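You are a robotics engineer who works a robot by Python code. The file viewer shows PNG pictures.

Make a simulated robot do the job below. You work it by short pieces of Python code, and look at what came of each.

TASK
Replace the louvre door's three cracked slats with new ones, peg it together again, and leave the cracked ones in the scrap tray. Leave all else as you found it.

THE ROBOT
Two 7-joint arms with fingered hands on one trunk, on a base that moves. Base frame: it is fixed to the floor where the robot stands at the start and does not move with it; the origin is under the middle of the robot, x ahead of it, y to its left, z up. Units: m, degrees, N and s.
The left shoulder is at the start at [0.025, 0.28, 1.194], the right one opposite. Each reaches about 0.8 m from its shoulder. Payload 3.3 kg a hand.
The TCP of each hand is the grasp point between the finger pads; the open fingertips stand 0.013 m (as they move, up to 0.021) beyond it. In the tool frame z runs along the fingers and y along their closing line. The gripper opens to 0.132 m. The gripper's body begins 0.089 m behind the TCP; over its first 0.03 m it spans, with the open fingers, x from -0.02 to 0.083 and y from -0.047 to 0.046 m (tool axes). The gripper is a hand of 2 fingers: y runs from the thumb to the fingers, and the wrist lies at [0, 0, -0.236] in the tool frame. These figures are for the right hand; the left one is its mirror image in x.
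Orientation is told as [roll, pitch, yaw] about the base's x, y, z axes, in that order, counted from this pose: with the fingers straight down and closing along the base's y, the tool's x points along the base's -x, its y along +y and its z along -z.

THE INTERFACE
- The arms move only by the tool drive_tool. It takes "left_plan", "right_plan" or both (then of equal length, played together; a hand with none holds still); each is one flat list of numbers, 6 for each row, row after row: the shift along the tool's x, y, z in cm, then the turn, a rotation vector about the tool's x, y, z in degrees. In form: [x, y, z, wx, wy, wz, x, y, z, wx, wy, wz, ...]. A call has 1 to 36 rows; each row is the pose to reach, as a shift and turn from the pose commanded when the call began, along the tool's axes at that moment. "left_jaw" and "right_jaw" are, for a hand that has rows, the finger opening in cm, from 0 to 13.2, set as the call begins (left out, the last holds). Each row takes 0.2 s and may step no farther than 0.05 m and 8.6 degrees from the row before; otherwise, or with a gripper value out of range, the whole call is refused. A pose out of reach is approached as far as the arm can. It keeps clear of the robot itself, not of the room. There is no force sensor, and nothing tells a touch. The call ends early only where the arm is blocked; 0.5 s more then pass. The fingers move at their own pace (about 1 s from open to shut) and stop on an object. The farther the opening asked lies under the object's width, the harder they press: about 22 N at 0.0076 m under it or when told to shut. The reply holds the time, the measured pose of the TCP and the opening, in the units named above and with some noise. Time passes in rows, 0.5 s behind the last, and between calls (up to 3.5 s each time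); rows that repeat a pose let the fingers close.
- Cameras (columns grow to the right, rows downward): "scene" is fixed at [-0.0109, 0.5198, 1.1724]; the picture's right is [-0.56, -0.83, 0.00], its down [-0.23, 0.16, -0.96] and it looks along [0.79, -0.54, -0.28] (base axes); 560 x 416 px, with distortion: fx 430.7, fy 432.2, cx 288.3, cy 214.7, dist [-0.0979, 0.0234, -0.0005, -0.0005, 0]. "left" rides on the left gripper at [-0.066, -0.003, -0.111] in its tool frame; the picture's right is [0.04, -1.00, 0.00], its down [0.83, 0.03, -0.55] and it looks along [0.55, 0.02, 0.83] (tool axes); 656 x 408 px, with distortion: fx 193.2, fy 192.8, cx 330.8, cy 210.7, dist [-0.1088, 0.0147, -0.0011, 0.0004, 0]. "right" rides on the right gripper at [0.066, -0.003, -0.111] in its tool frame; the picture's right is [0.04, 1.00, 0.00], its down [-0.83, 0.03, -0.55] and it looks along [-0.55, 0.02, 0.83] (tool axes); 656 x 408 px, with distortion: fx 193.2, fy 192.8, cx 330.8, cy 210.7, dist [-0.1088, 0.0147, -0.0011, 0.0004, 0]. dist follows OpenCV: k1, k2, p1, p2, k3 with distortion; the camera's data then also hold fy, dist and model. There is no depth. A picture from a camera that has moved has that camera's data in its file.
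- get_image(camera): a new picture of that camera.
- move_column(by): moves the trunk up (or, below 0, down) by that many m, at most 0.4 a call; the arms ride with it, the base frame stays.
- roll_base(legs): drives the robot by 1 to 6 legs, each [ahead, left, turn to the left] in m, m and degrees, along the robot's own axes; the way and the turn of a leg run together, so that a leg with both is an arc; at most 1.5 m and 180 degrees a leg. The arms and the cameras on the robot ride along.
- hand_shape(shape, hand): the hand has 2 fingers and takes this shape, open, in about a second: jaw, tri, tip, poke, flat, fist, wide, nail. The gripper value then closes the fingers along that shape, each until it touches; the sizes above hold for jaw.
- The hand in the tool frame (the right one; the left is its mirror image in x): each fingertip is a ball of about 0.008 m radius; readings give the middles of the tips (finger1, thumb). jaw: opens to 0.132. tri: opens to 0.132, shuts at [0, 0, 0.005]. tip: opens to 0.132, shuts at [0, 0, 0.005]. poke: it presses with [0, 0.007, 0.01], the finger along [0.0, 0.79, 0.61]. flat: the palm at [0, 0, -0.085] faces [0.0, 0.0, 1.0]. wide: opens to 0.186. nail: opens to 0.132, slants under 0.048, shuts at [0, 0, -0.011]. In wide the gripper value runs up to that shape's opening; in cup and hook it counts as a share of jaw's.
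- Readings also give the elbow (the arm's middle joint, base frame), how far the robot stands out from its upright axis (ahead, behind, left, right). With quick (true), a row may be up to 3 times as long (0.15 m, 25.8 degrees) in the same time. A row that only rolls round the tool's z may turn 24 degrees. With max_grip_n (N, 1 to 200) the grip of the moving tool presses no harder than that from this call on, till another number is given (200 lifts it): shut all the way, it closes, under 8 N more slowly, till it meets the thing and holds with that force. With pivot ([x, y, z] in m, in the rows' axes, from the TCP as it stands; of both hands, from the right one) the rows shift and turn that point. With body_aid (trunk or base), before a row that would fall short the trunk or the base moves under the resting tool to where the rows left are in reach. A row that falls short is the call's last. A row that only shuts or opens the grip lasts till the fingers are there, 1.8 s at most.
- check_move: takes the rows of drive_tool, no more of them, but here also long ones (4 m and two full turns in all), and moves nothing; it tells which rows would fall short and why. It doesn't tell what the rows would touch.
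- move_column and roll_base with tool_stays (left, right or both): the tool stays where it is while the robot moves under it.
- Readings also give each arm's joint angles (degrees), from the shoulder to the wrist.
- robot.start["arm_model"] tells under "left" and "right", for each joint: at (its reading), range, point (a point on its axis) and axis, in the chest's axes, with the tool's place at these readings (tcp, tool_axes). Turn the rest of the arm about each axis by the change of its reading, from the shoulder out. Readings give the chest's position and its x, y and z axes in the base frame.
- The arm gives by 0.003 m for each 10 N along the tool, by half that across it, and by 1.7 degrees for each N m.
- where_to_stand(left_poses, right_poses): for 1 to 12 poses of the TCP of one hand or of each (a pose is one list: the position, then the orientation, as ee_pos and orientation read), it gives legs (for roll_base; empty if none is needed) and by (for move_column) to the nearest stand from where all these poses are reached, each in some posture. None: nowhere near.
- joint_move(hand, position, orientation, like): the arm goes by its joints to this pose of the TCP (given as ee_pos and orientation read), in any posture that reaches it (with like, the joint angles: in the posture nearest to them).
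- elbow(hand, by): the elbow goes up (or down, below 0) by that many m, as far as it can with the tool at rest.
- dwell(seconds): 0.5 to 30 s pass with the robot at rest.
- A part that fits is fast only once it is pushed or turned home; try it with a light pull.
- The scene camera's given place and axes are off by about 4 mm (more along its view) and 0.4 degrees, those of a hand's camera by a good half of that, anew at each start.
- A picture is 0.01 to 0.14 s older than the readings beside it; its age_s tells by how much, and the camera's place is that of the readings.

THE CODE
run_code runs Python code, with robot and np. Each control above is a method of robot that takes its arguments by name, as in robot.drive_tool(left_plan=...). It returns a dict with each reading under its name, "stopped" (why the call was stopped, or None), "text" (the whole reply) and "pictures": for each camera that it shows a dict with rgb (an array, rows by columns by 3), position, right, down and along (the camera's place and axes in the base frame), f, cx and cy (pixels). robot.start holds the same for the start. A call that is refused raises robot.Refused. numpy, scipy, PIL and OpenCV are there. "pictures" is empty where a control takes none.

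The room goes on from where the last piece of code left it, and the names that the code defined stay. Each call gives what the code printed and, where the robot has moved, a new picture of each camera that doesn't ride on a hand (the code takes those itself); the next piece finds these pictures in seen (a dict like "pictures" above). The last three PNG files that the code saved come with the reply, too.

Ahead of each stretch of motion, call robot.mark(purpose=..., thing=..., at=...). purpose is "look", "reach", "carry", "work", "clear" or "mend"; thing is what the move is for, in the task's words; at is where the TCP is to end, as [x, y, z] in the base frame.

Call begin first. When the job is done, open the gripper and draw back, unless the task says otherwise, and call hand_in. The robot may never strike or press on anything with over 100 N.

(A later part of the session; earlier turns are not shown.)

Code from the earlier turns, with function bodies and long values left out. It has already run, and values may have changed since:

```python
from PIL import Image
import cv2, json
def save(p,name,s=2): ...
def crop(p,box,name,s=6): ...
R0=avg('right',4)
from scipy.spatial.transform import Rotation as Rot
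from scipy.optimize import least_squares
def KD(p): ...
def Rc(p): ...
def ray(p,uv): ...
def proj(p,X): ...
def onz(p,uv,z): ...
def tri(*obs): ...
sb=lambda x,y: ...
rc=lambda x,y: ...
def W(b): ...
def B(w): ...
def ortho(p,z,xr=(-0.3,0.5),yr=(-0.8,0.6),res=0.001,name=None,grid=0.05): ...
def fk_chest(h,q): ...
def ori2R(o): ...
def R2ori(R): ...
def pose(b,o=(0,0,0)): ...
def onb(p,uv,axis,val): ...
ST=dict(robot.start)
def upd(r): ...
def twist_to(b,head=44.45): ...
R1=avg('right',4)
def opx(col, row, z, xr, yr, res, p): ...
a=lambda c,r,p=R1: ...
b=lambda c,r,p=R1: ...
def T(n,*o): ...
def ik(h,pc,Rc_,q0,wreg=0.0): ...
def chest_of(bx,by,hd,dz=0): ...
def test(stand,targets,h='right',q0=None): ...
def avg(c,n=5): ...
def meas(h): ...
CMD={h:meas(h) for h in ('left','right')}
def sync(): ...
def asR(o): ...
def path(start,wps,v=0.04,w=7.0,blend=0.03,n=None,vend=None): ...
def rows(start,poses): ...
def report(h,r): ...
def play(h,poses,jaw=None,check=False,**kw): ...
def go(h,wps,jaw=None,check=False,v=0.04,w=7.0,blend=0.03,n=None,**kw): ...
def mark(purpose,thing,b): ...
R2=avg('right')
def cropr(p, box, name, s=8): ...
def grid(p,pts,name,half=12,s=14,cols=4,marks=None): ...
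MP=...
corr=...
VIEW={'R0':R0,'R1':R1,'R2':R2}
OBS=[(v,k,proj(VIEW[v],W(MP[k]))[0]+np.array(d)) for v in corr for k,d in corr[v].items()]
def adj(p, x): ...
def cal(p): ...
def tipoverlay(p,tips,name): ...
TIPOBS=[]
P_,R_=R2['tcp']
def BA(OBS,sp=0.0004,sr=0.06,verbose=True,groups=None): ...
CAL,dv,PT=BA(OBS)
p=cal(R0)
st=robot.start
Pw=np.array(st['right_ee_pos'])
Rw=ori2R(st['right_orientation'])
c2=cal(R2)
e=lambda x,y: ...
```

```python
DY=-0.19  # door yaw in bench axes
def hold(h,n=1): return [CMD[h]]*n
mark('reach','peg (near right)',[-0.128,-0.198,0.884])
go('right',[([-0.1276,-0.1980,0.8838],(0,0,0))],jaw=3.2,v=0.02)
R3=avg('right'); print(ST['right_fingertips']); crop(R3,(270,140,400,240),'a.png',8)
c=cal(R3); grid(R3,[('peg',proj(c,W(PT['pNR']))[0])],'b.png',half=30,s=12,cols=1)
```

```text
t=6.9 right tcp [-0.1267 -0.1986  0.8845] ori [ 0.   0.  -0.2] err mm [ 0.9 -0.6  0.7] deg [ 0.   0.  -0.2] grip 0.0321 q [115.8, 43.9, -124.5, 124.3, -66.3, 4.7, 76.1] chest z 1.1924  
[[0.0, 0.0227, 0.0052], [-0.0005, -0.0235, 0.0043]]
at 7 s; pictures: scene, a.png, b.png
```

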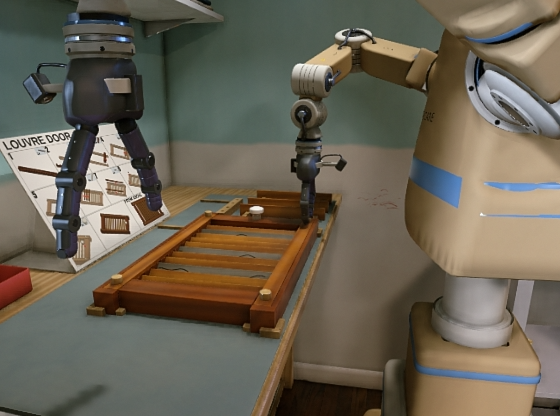

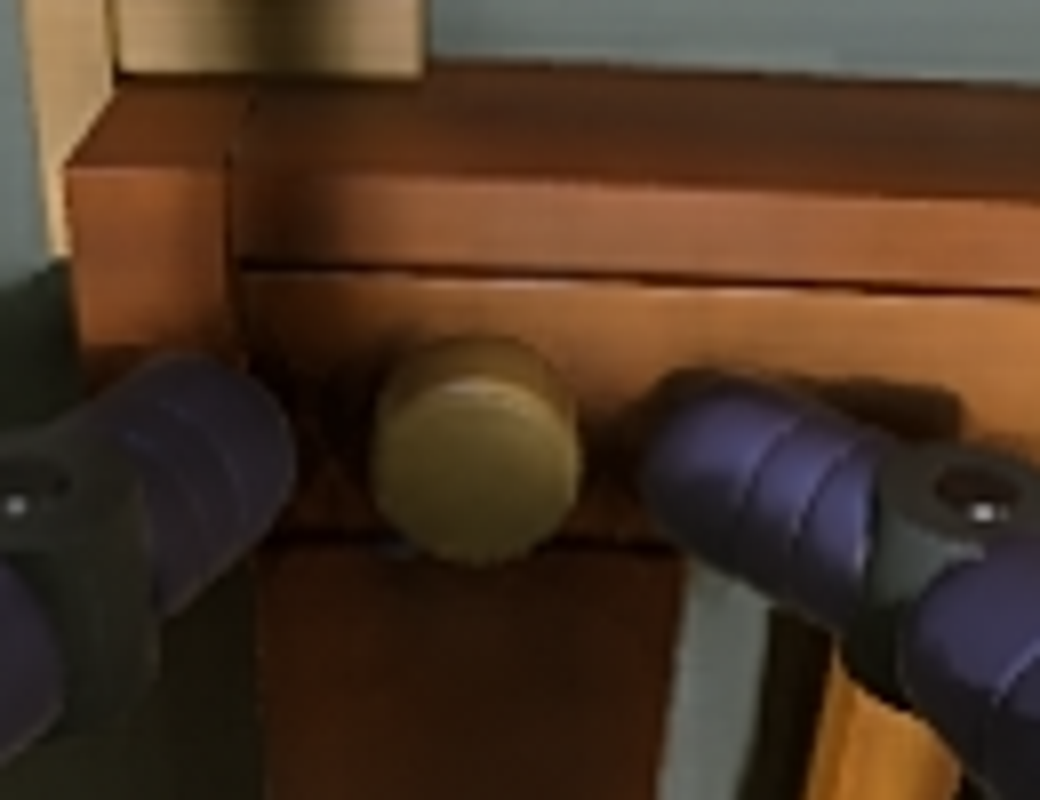

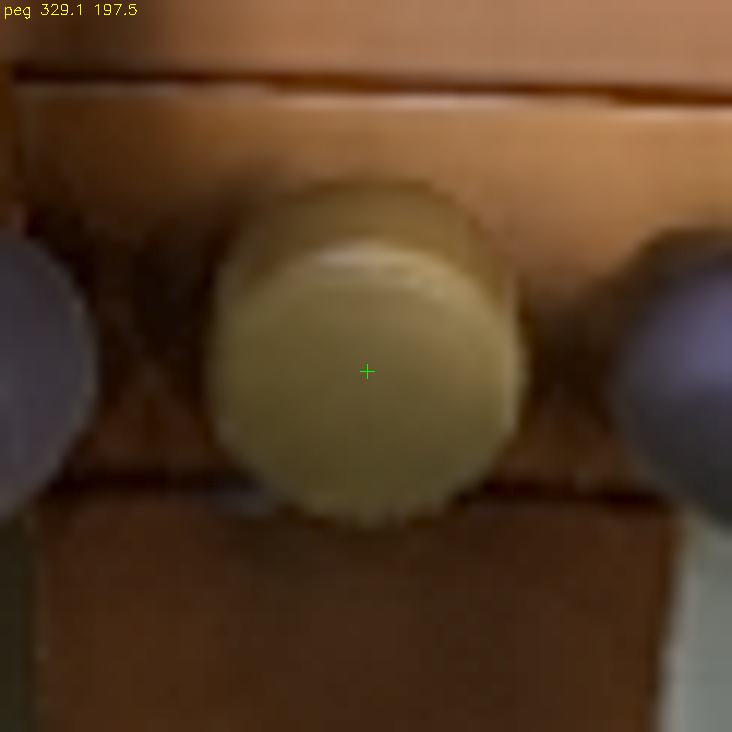

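```python
def enh(p,box,name,s=8,g=0.6):
    im=Image.fromarray(p['rgb']).crop(box); a_=np.array(im.resize((im.width*s,im.height*s),Image.BICUBIC)).astype(float)/255
    Image.fromarray((255*np.clip(a_,0,1)**g).astype(np.uint8)).save(name)
enh(R3,(265,135,465,195),'c.png',8)
mark('work','peg (near right)',[-0.128,-0.198,0.925])
p0=CMD['right'][0].copy()
play('right',[(p0+[-0.0003,0.0003,-0.0003],CMD['right'][1])]*3,jaw=0)
R4=avg('right'); print(ST['right_fingertips'])
p0=CMD['right'][0].copy()
play('right',[(p0+[0,0,dz],CMD['right'][1]) for dz in (0.002,0.004,0.006,0.008)])
R5=avg('right'); enh(R4,(270,140,400,240),'a.png',8,0.8); enh(R5,(270,140,400,240),'b.png',8,0.8)
```

```text
t=8.4 right tcp [-0.1277 -0.1971  0.8833] ori [ 0.   0.  -0.2] err mm [ 0.2  0.6 -0.2] deg [ 0.   0.  -0.2] grip 0.0156 q [115.6, 43.9, -124.5, 124.5, -66.2, 4.5, 76.2] chest z 1.1924  
[[-0.0007, 0.0136, 0.0029], [-0.0005, -0.015, 0.004]]
t=9.6 right tcp [-0.1272 -0.1987  0.891 ] ori [ 0.1  0.  -0.2] err mm [ 0.7 -1.  -0.5] deg [ 0.1 -0.  -0.1] grip 0.0155 q [116.7, 44.1, -124.0, 124.9, -66.9, 5.6, 76.5] chest z 1.1923
at 10 s; pictures: scene, c.png, a.png, b.png
```

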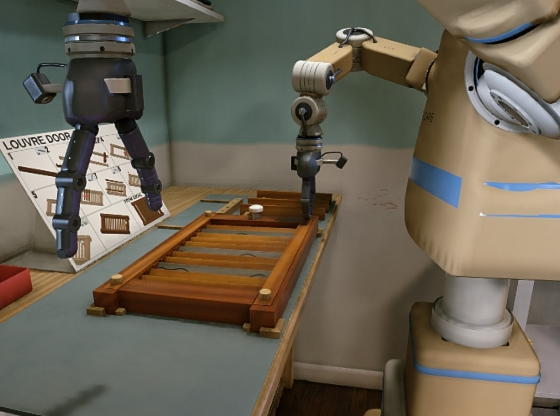

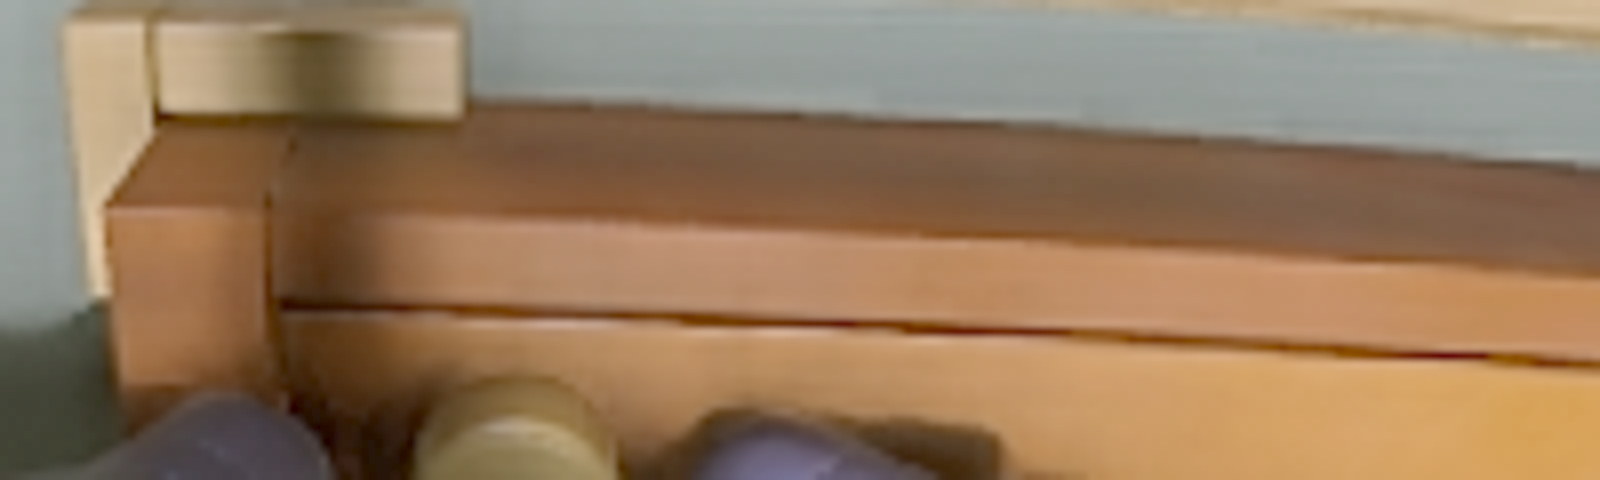

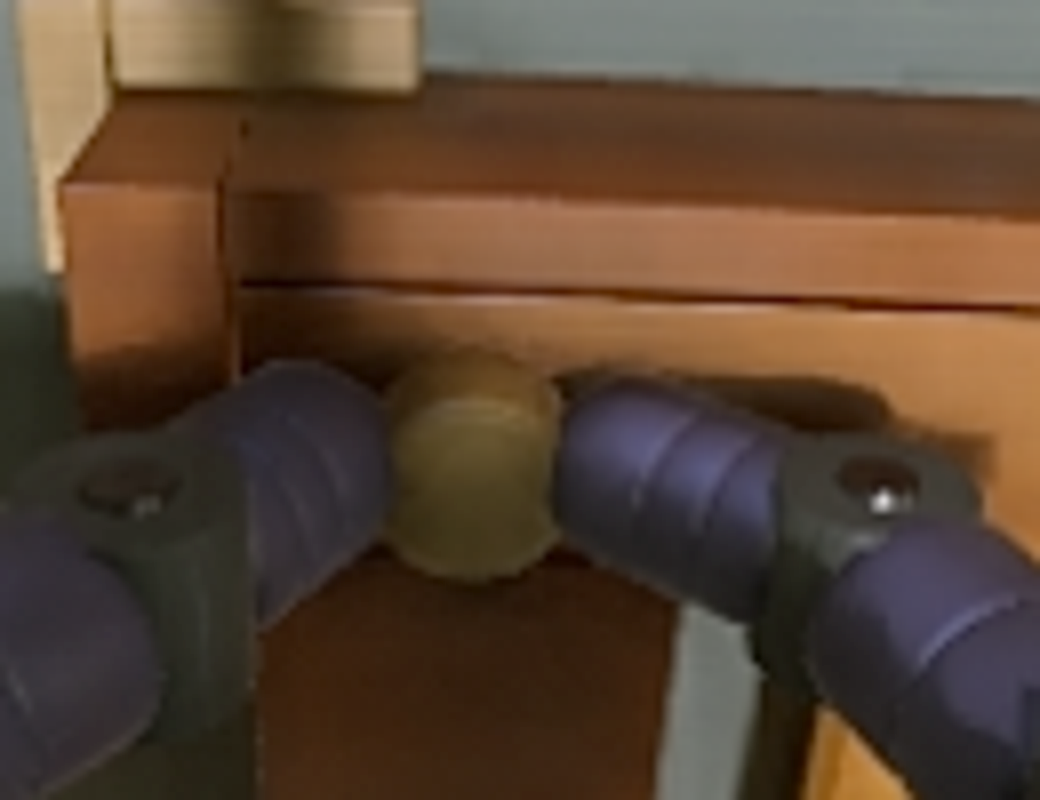

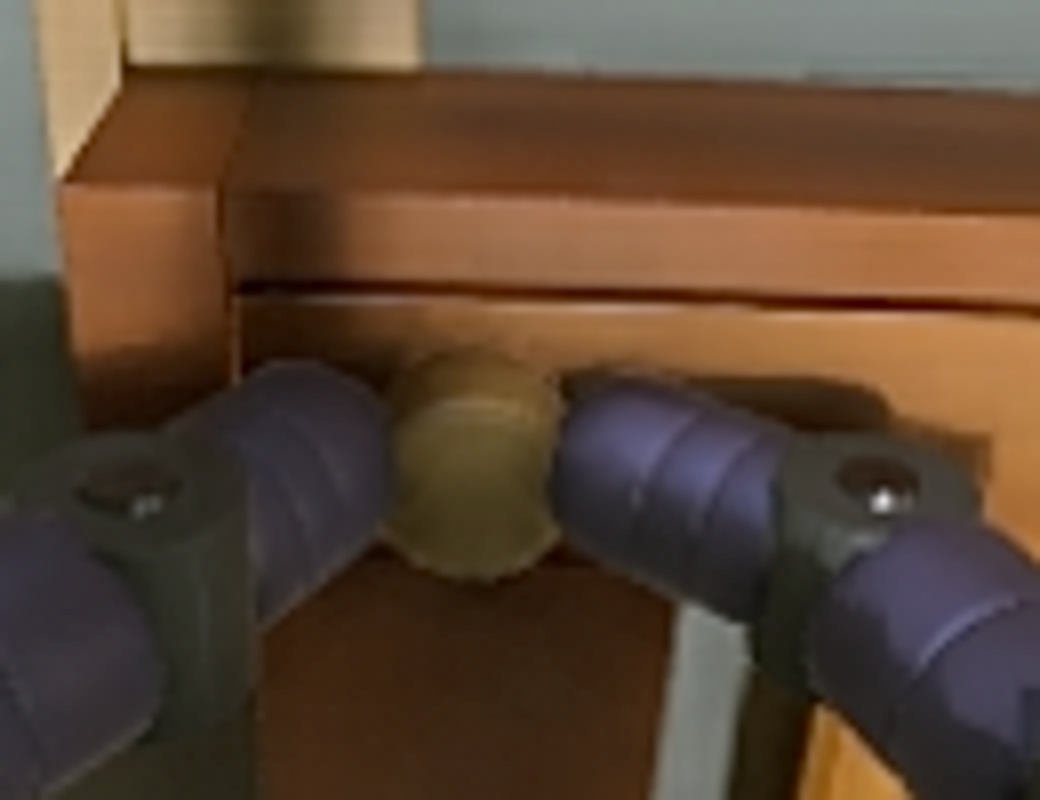

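```python
mark('mend','louvre door',[-0.128,-0.198,0.8835])
play('right',[(p0+[0,0,dz],CMD['right'][1]) for dz in (0.005,0.002,0.0)])
R6=avg('right')
def prof(p,col,r0,r1,w=6): return p['rgb'][r0:r1,col-w:col+w].astype(float).mean((1,2))
for col in (312,380):
    for p in (R4,R5,R6): print(np.round(prof(p,col,160,184,3)).astype(int))
for p in (R4,R5,R6): print(np.round(prof(p,345,203,215,3)).astype(int))
im=np.vstack([p['rgb'][150:215,270:430] for p in (R4,R5,R6)]); Image.fromarray((255*(im/255.)**0.7).astype(np.uint8)).resize((160*6,195*6),Image.BICUBIC).save('a.png')
enh(R6,(290,290,620,350),'b.png',5,0.7)
```

```text
t=10.4 right tcp [-0.129  -0.1987  0.8848] ori [ 0.   0.  -0.2] err mm [-1.1 -1.   1.3] deg [ 0.   0.  -0.2] grip 0.0155 q [115.4, 43.9, -124.2, 124.5, -66.5, 4.4, 76.3] chest z 1.1924  
[40 41 40 39 41 43 41 40 40 40 39 38 39 38 30 13 41 29 26 21 19 19 18 14]
[43 44 43 42 43 44 43 43 41 42 40 39 40 39 31  8 15 54 28 23 22 22 19 16]
[41 42 41 40 41 42 42 41 40 40 39 39 39 38 31 12 41 31 26 21 20 20 18 15]
[ 46  48  48  49  52  50  52 110 103 100  96  97  98  97  97  98 104  52  27 126 117 111 109 108]
[ 48  49  50  53  53  52  72 110 103 102  96  98  98  97  98 100 105  25  21 137 122 115 112 112]
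[ 46  46  47  49  51  50  61 111 103 101  97  98  98  97  98 100 107  37  40 123 118 112 110 109]
[27 25 24 22 23 24 22 20 17 15 17 17]
[27 26 25 24 25 25 23 20 22 17 19 19]
[25 24 23 21 22 23 24 26 24 15 17 18]
at 10 s; pictures: scene, a.png, b.png
```

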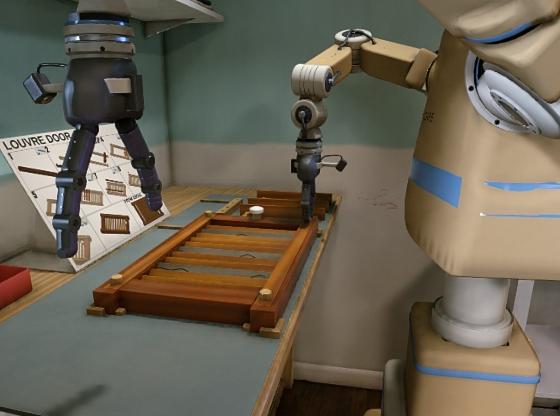

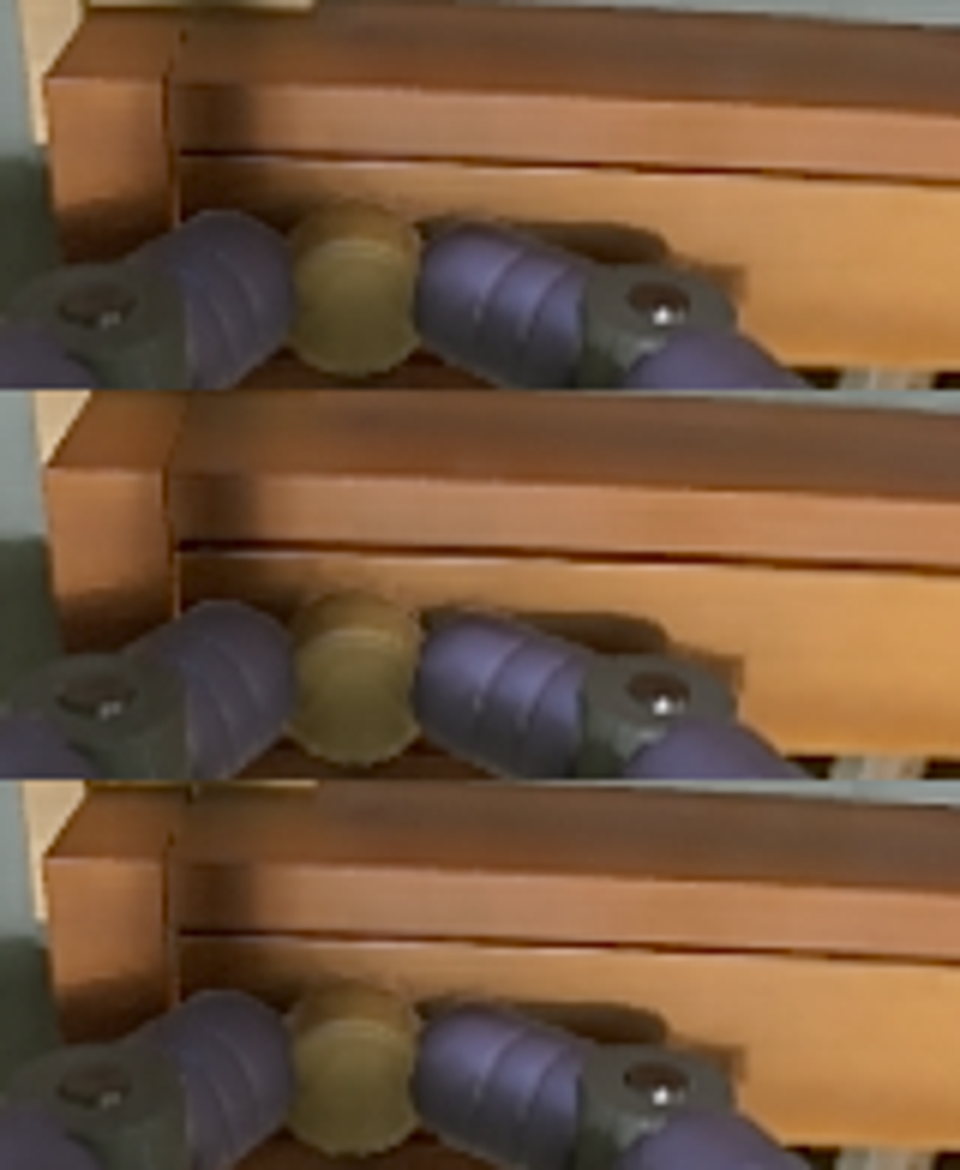

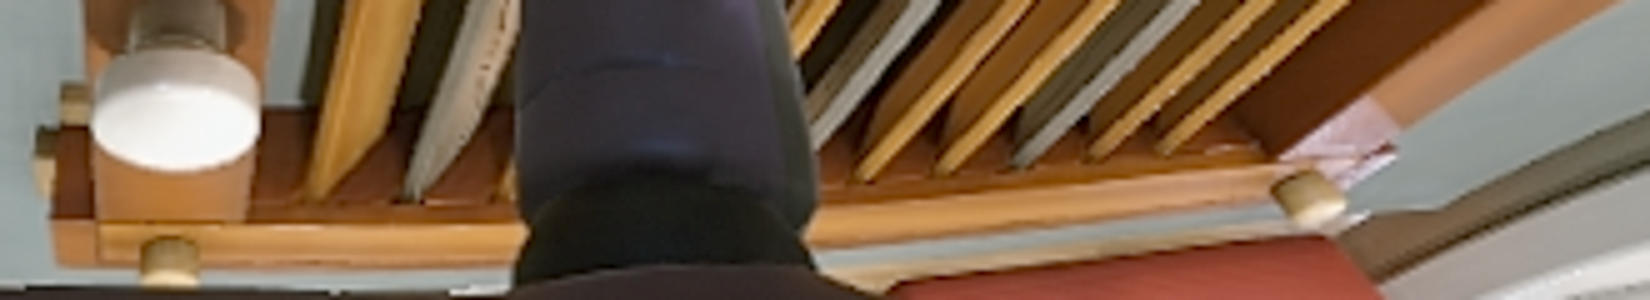

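```python
def RX(a): return Rot.from_euler('x',a,degrees=True).as_matrix()
def RY(a): return Rot.from_euler('y',a,degrees=True).as_matrix()
def RZ(a): return Rot.from_euler('z',a,degrees=True).as_matrix()
RH=RX(-32)@ori2R((0,0,90)); print(RH)
def tcp_for_tip(tip,R): return np.array(tip)-R[:,2]*0.005
def stand_now():
    x,y,h=ST['robot x, y, heading']; b_=B([x,y,0]); return (b_[0],b_[1],h-44.45,ST['chest position'][2]-1.1925)
test(stand_now(),[('hold%.2f'%y,tcp_for_tip([-0.128,y,0.8785],RH),RH) for y in (-0.02,-0.05,-0.08)],'left',q0=[100,-10,-110,90,-60,20,-40])
hp=tcp_for_tip([-0.128,-0.06,0.8785],RH)
wp=[(hp+[0,0.07,0.07],RH),(hp+[0,0.0,0.015],RH)]
go('left',wp+[(hp,RH)],check=True)
```

```text
[[-0.     -1.      0.    ]
 [-0.848   0.     -0.5299]
 [ 0.5299 -0.     -0.848 ]]
stand (np.float64(-0.4501516785497709), np.float64(0.10174962554635615), -0.25, -9.999999999998899e-05)
  hold-0.02 err 0.0 [ 87.  -2. -96.  93. -52.  -7.   1.] [-0.13  0.34  1.17]
  hold-0.05 err 0.0 [ 86.  -7. -96.  85. -52.  -6.   0.] [-0.14  0.31  1.16]
  hold-0.08 err 0.0 [ 86. -14. -95.  77. -53.  -5.  -2.] [-0.15  0.28  1.16]
check: every row is in reach
left fingertips at the last pose, as now bent (base frame): [[0.622, -0.025, 0.88], [0.729, 0.079, 0.88]]
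at 10 s; pictures: scene
```

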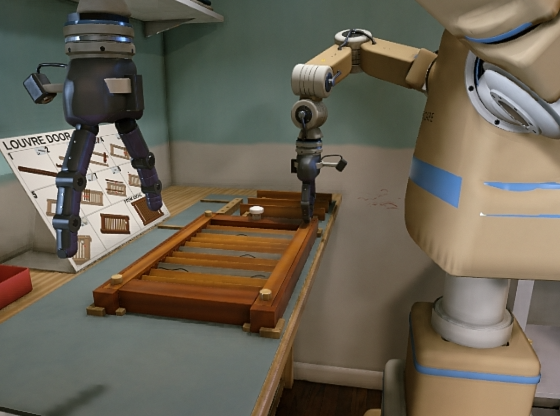

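```python
mark('reach','louvre door (hold it down)',hp)
go('left',wp,jaw=0.4)
L2=avg('left'); print(ST['left_fingertips']); save(L2,'a.png',2); R7=avg('right'); save(R7,'b.png',2)
```

```text
t=15.1 left tcp [-0.1295 -0.0606  0.8989] ori [-0.1 32.  89.7] err mm [-1.5 -3.2  1.2] deg [-0.  -0.1 -0.2] grip 0.0434 q [90.1, -9.9, -96.6, 84.1, -51.4, -3.0, 3.0] chest z 1.1934  
[[-0.0003, 0.0076, 0.0045], [-0.0001, -0.0486, 0.0049]]
at 17 s; pictures: scene, a.png, b.png
```

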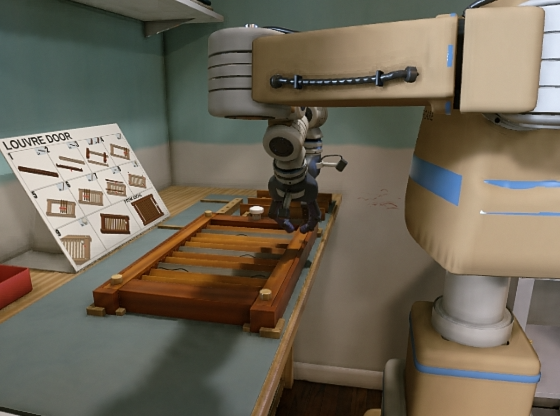

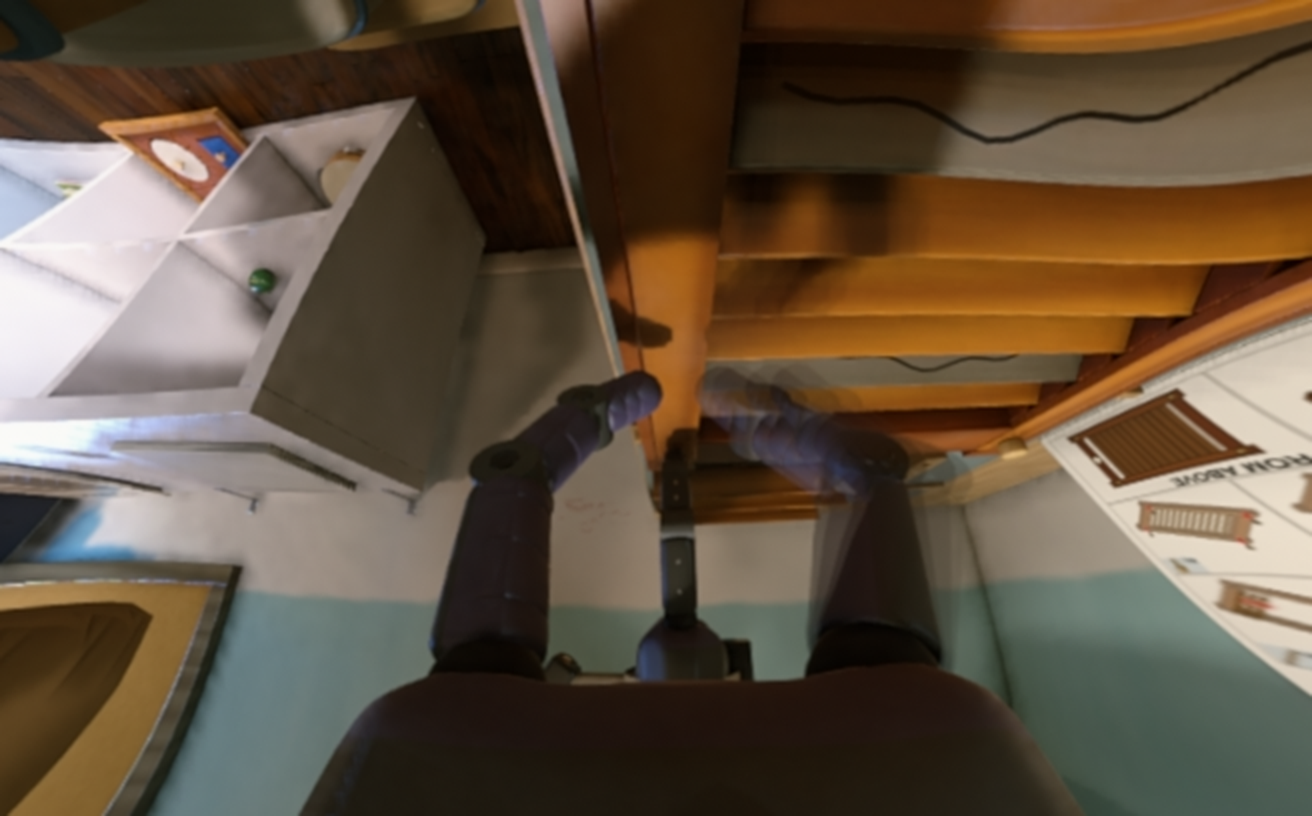

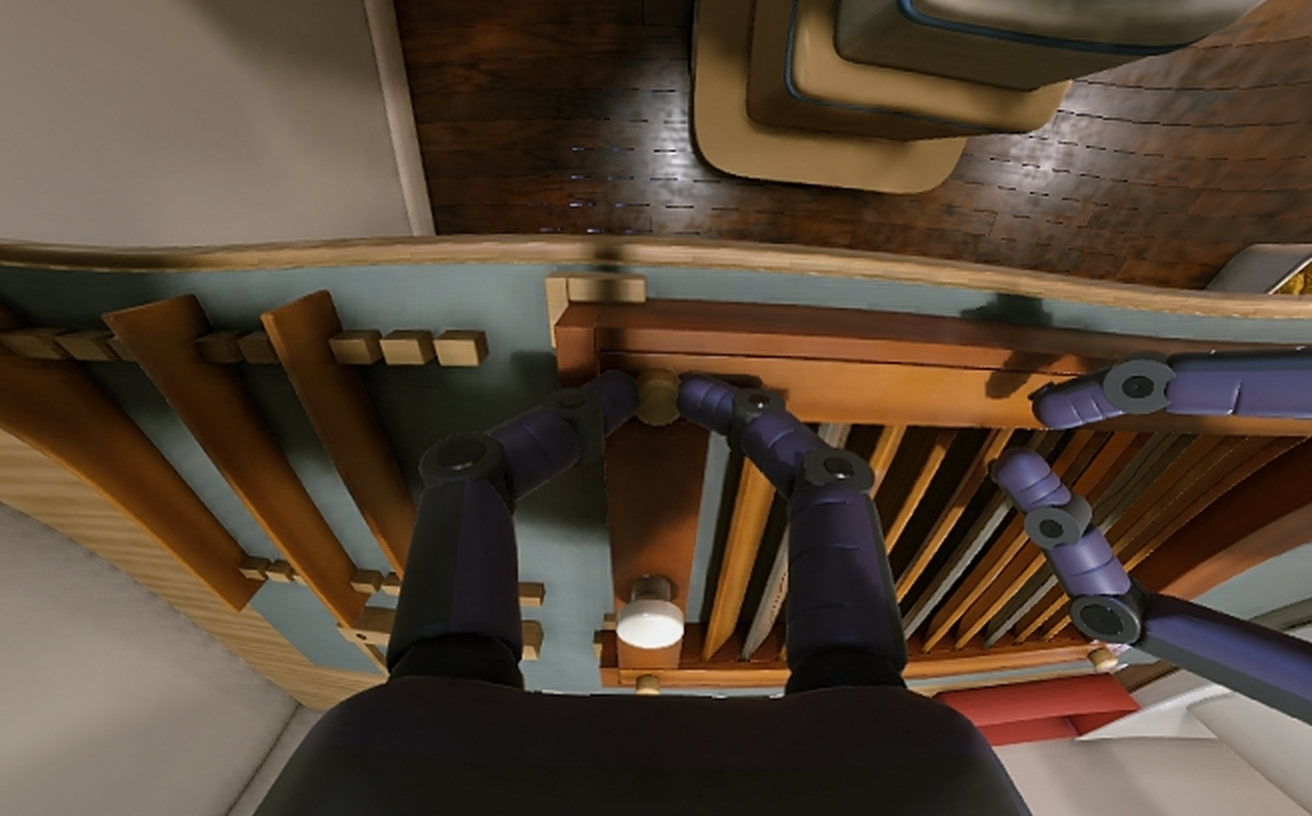

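```python
L2=avg('left',6); R7=avg('right'); save(L2,'a.png',2)
cropr(L2,(500,110,656,360),'b.png',6)
enh(R7,(460,160,656,260),'c.png',6,0.8)
print(B(L2['position']))
```

```text
[-0.128   0.0552  0.9586]
at 17 s; pictures: a.png, b.png, c.png
```

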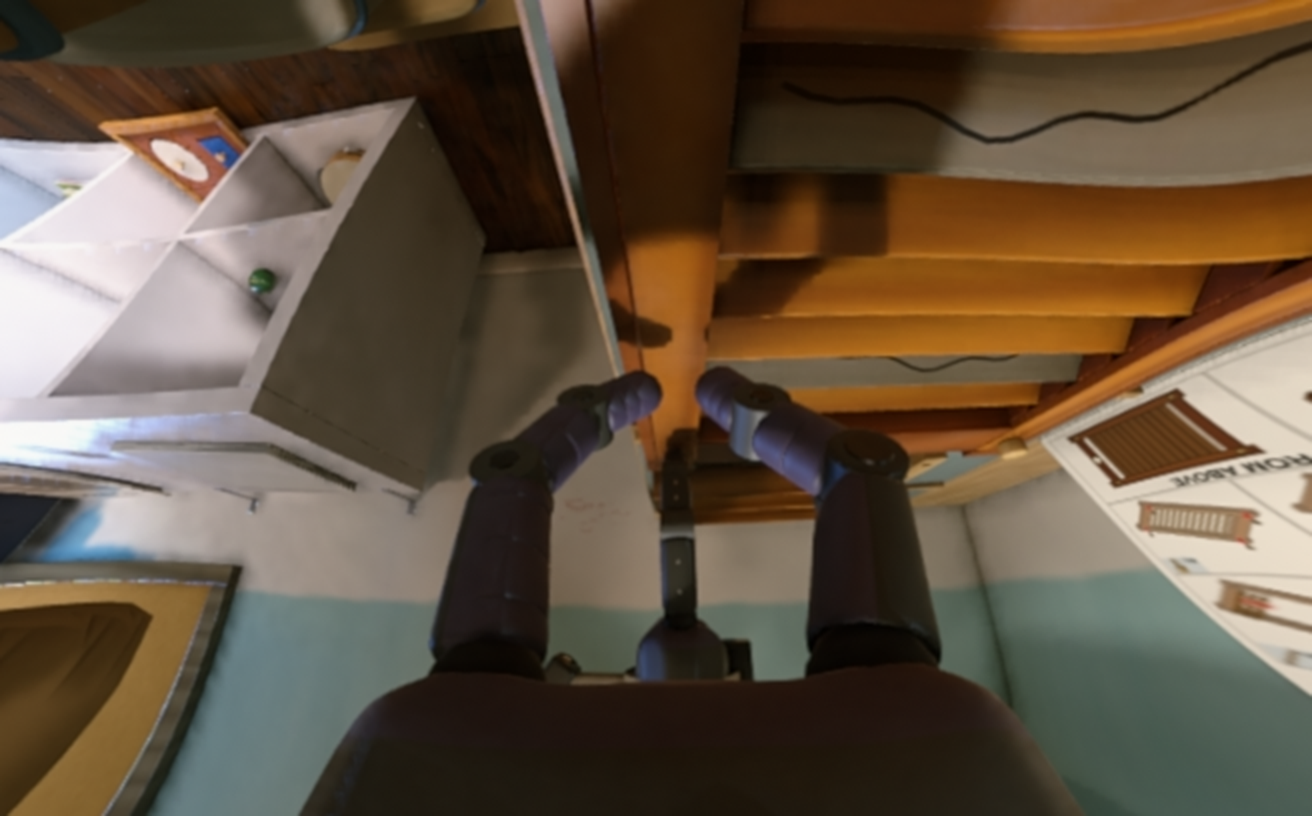

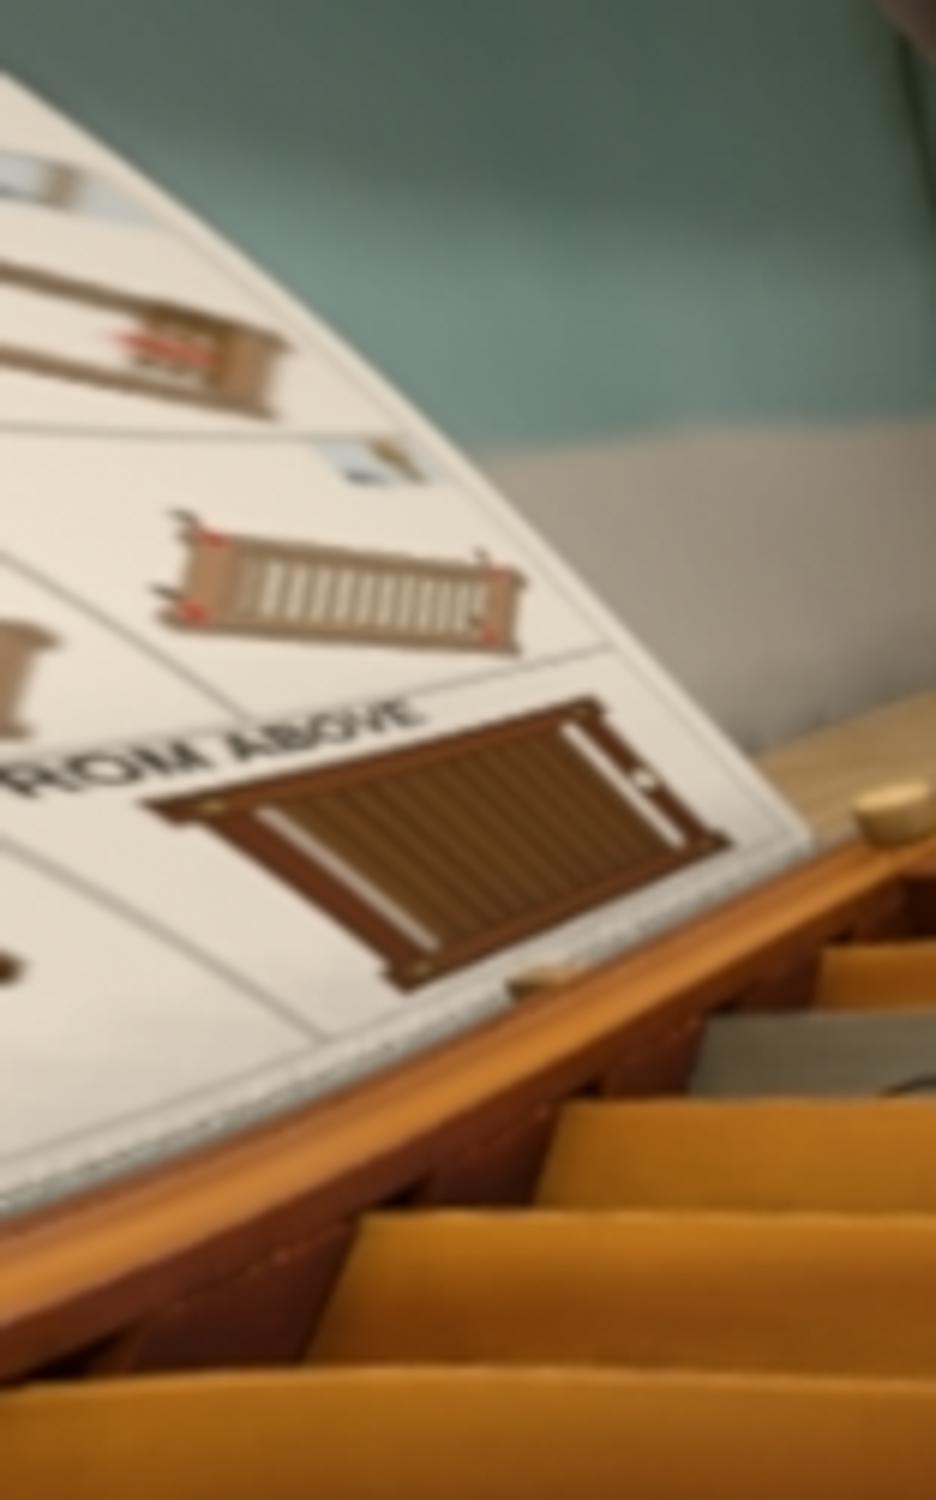

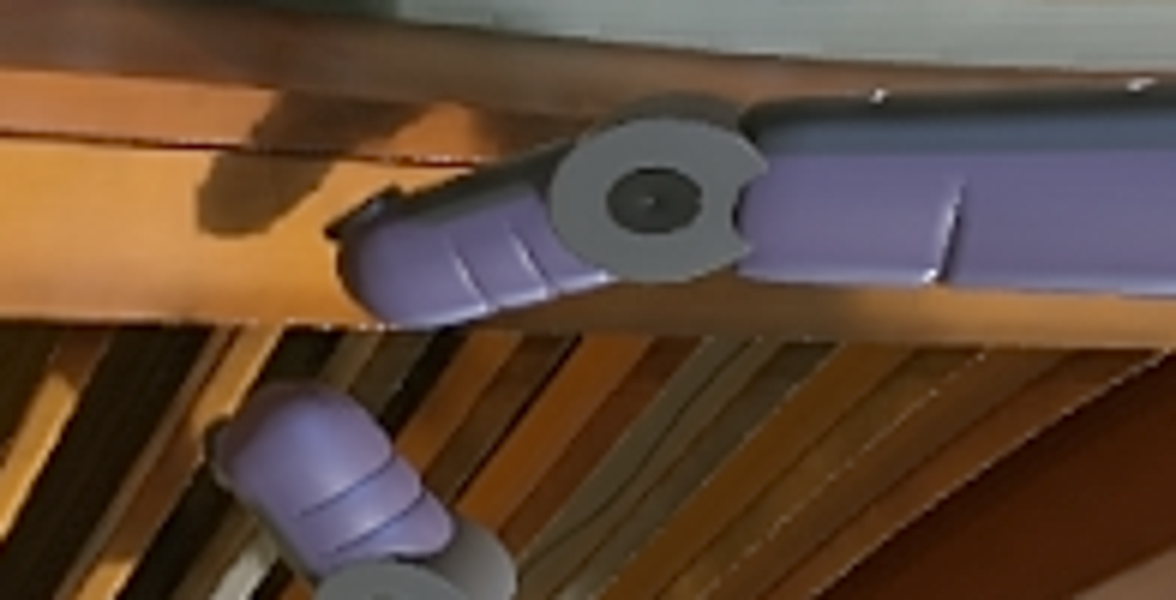

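```python
mark('work','louvre door (hold it down)',hp)
pl=CMD['left'][0].copy()
play('left',[(hp+[0.001,0,dz],RH) for dz in (0.012,0.008,0.004,0.0,-0.003,-0.006)],jaw=0)
print(ST['left_fingertips'], meas('right')[0]-CMD['right'][0])
R8=avg('right',3); L3=avg('left',3)
enh(R8,(270,140,656,260),'a.png',4,0.8); enh(L3,(250,130,450,300),'b.png',5,0.7)
```

```text
t=18.6 left tcp [-0.1281 -0.0592  0.8842] ori [-0.3 32.5 89.7] err mm [-1.1 -1.9  7.5] deg [-0.5 -0.3 -0.2] grip 0.0 q [88.0, -9.7, -98.2, 83.1, -49.5, -4.1, 1.1] chest z 1.1938  
[[0.0, 0.0039, 0.0053], [-0.0002, -0.0055, 0.0038]] [-0.0012 -0.0012  0.0013]
at 19 s; pictures: scene, a.png, b.png
```

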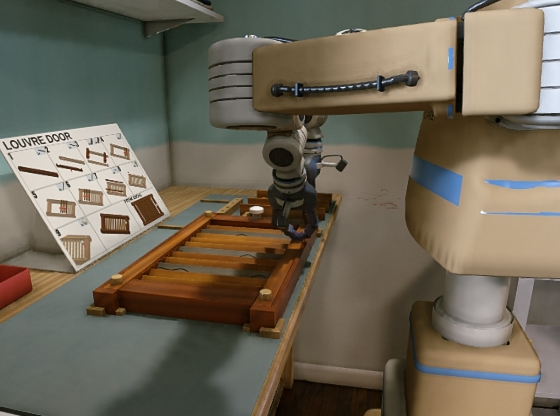

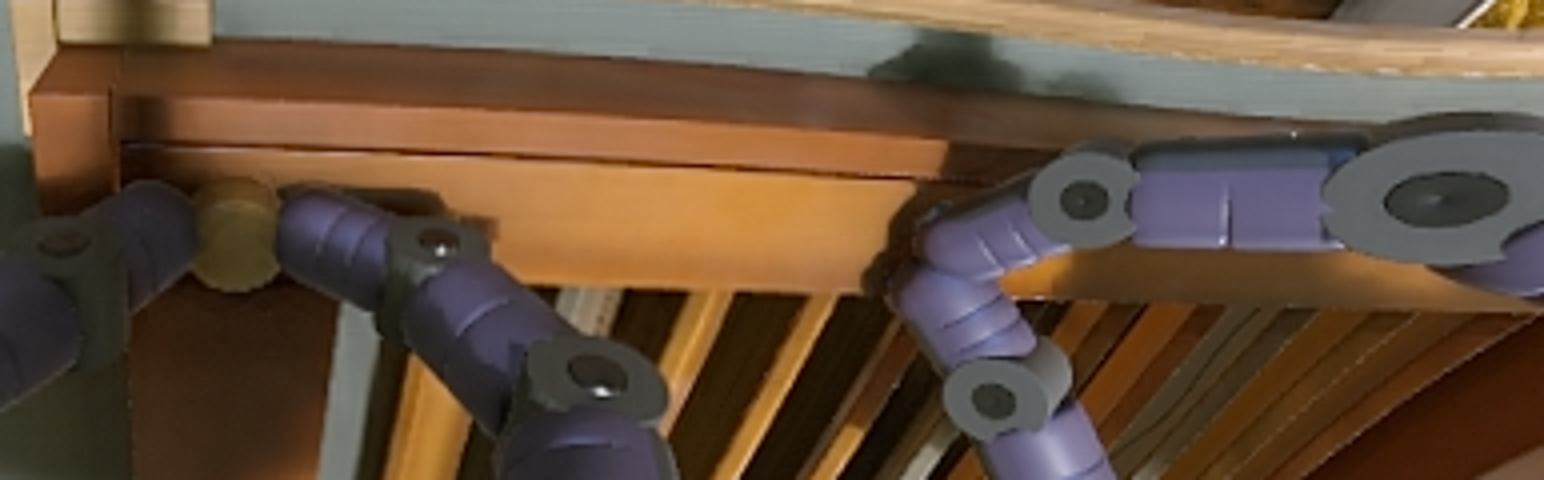

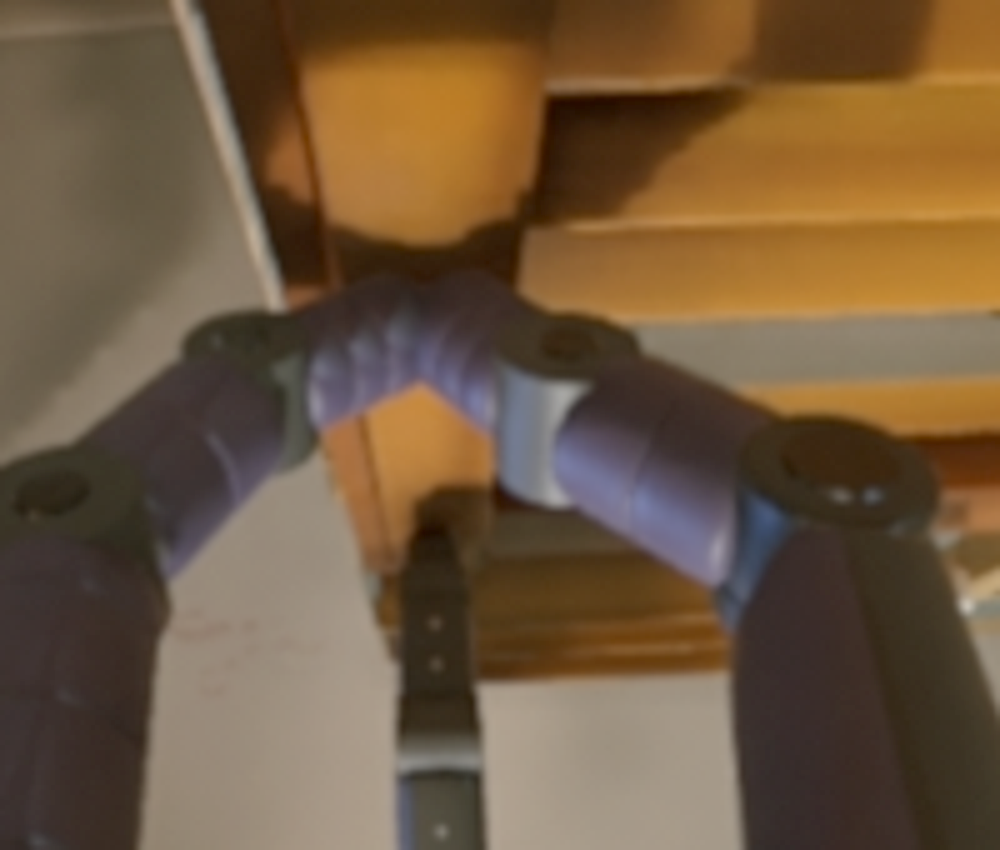

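```python
mark('work','peg (near right)',[-0.128,-0.198,0.925])
play('right',[(p0+[0,0,dz],CMD['right'][1]) for dz in (0.002,0.004,0.006,0.008,0.010,0.012)])
print(meas('left')[0]-CMD['left'][0],ST['right_fingertips'])
R9=avg('right',3); L4=avg('left',3)
enh(R9,(270,140,400,240),'a.png',8,0.8); enh(L4,(290,190,390,280),'b.png',8,0.7)
```

```text
t=20.3 right tcp [-0.1283 -0.1992  0.8926] ori [ 0.1  0.  -0.2] err mm [-0.4 -1.5 -2.9] deg [ 0.1 -0.  -0.1] grip 0.0146 q [116.5, 44.1, -123.6, 124.9, -67.2, 5.6, 76.6] chest z 1.1933  
[-0.001  -0.0019  0.0075] [[0.0001, 0.014, 0.0054], [0.0003, -0.0143, 0.0031]]
at 20 s; pictures: scene, a.png, b.png
```

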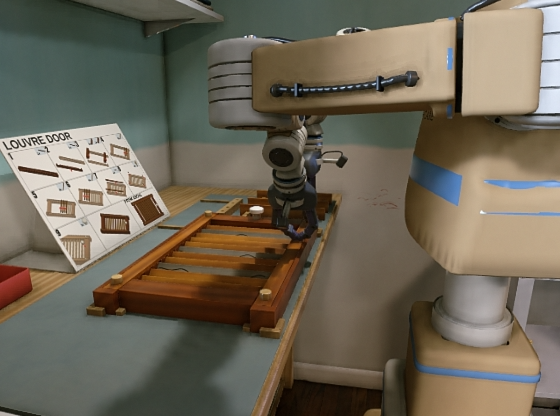

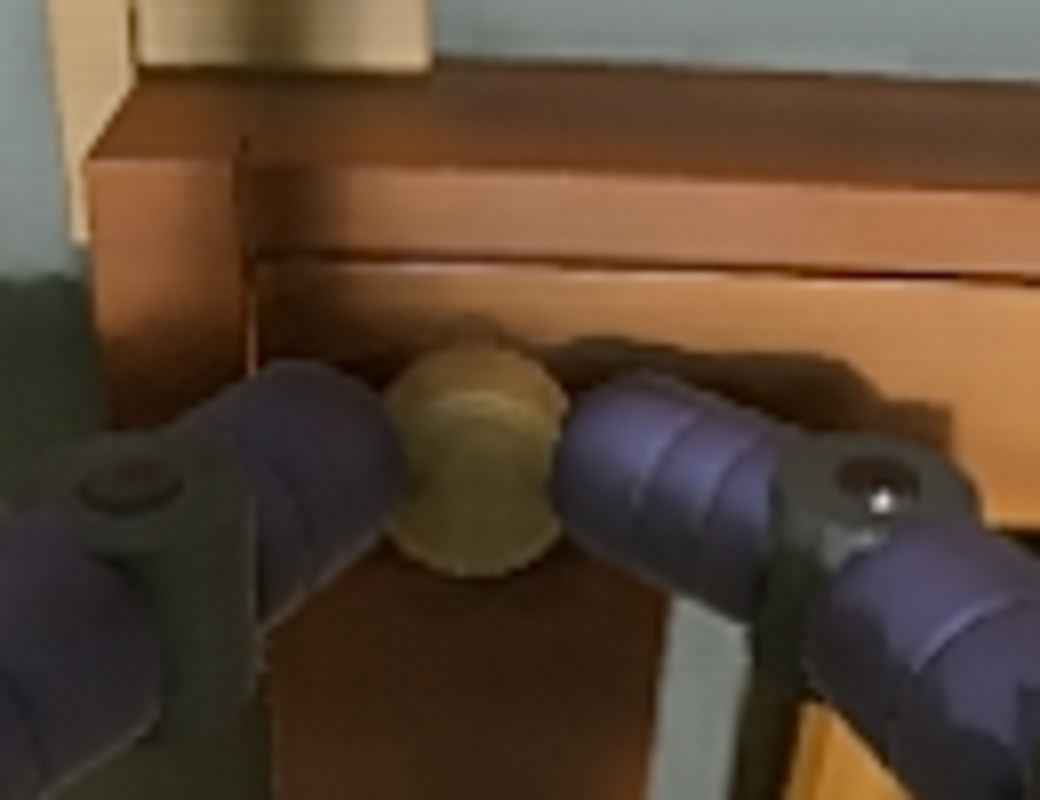

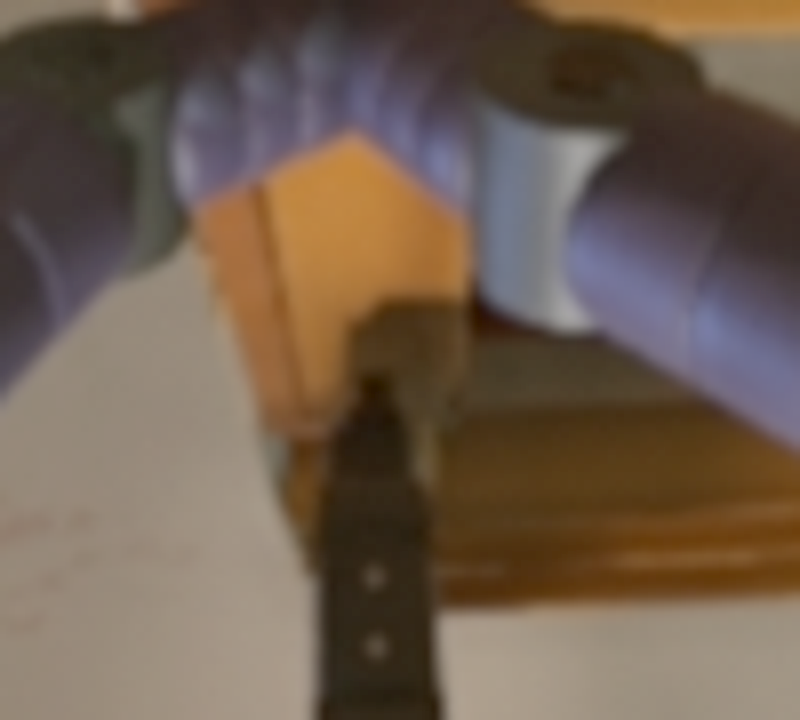

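```python
play('right',[(p0+[0,0,dz],CMD['right'][1]) for dz in (0.015,0.018,0.021,0.025,0.029,0.034,0.040,0.045)])
print(meas('left')[0]-CMD['left'][0],ST['right_fingertips'])
R10=avg('right',5); L5=avg('left',5)
enh(R10,(270,130,400,230),'a.png',8,0.8); enh(L5,(290,190,390,280),'b.png',8,0.7)
```

```text
t=22.3 right tcp [-0.1279 -0.1989  0.928 ] ori [ 0.1 -0.1 -0.2] err mm [ 0.  -1.2 -0.5] deg [ 0.1 -0.1 -0.1] grip 0.0153 q [122.0, 45.0, -120.9, 126.0, -70.9, 12.0, 77.2] chest z 1.1939  
[-0.0011 -0.0019  0.0075] [[0.0001, 0.014, 0.0054], [0.0003, -0.0143, 0.0031]]
at 22 s; pictures: scene, a.png, b.png
```

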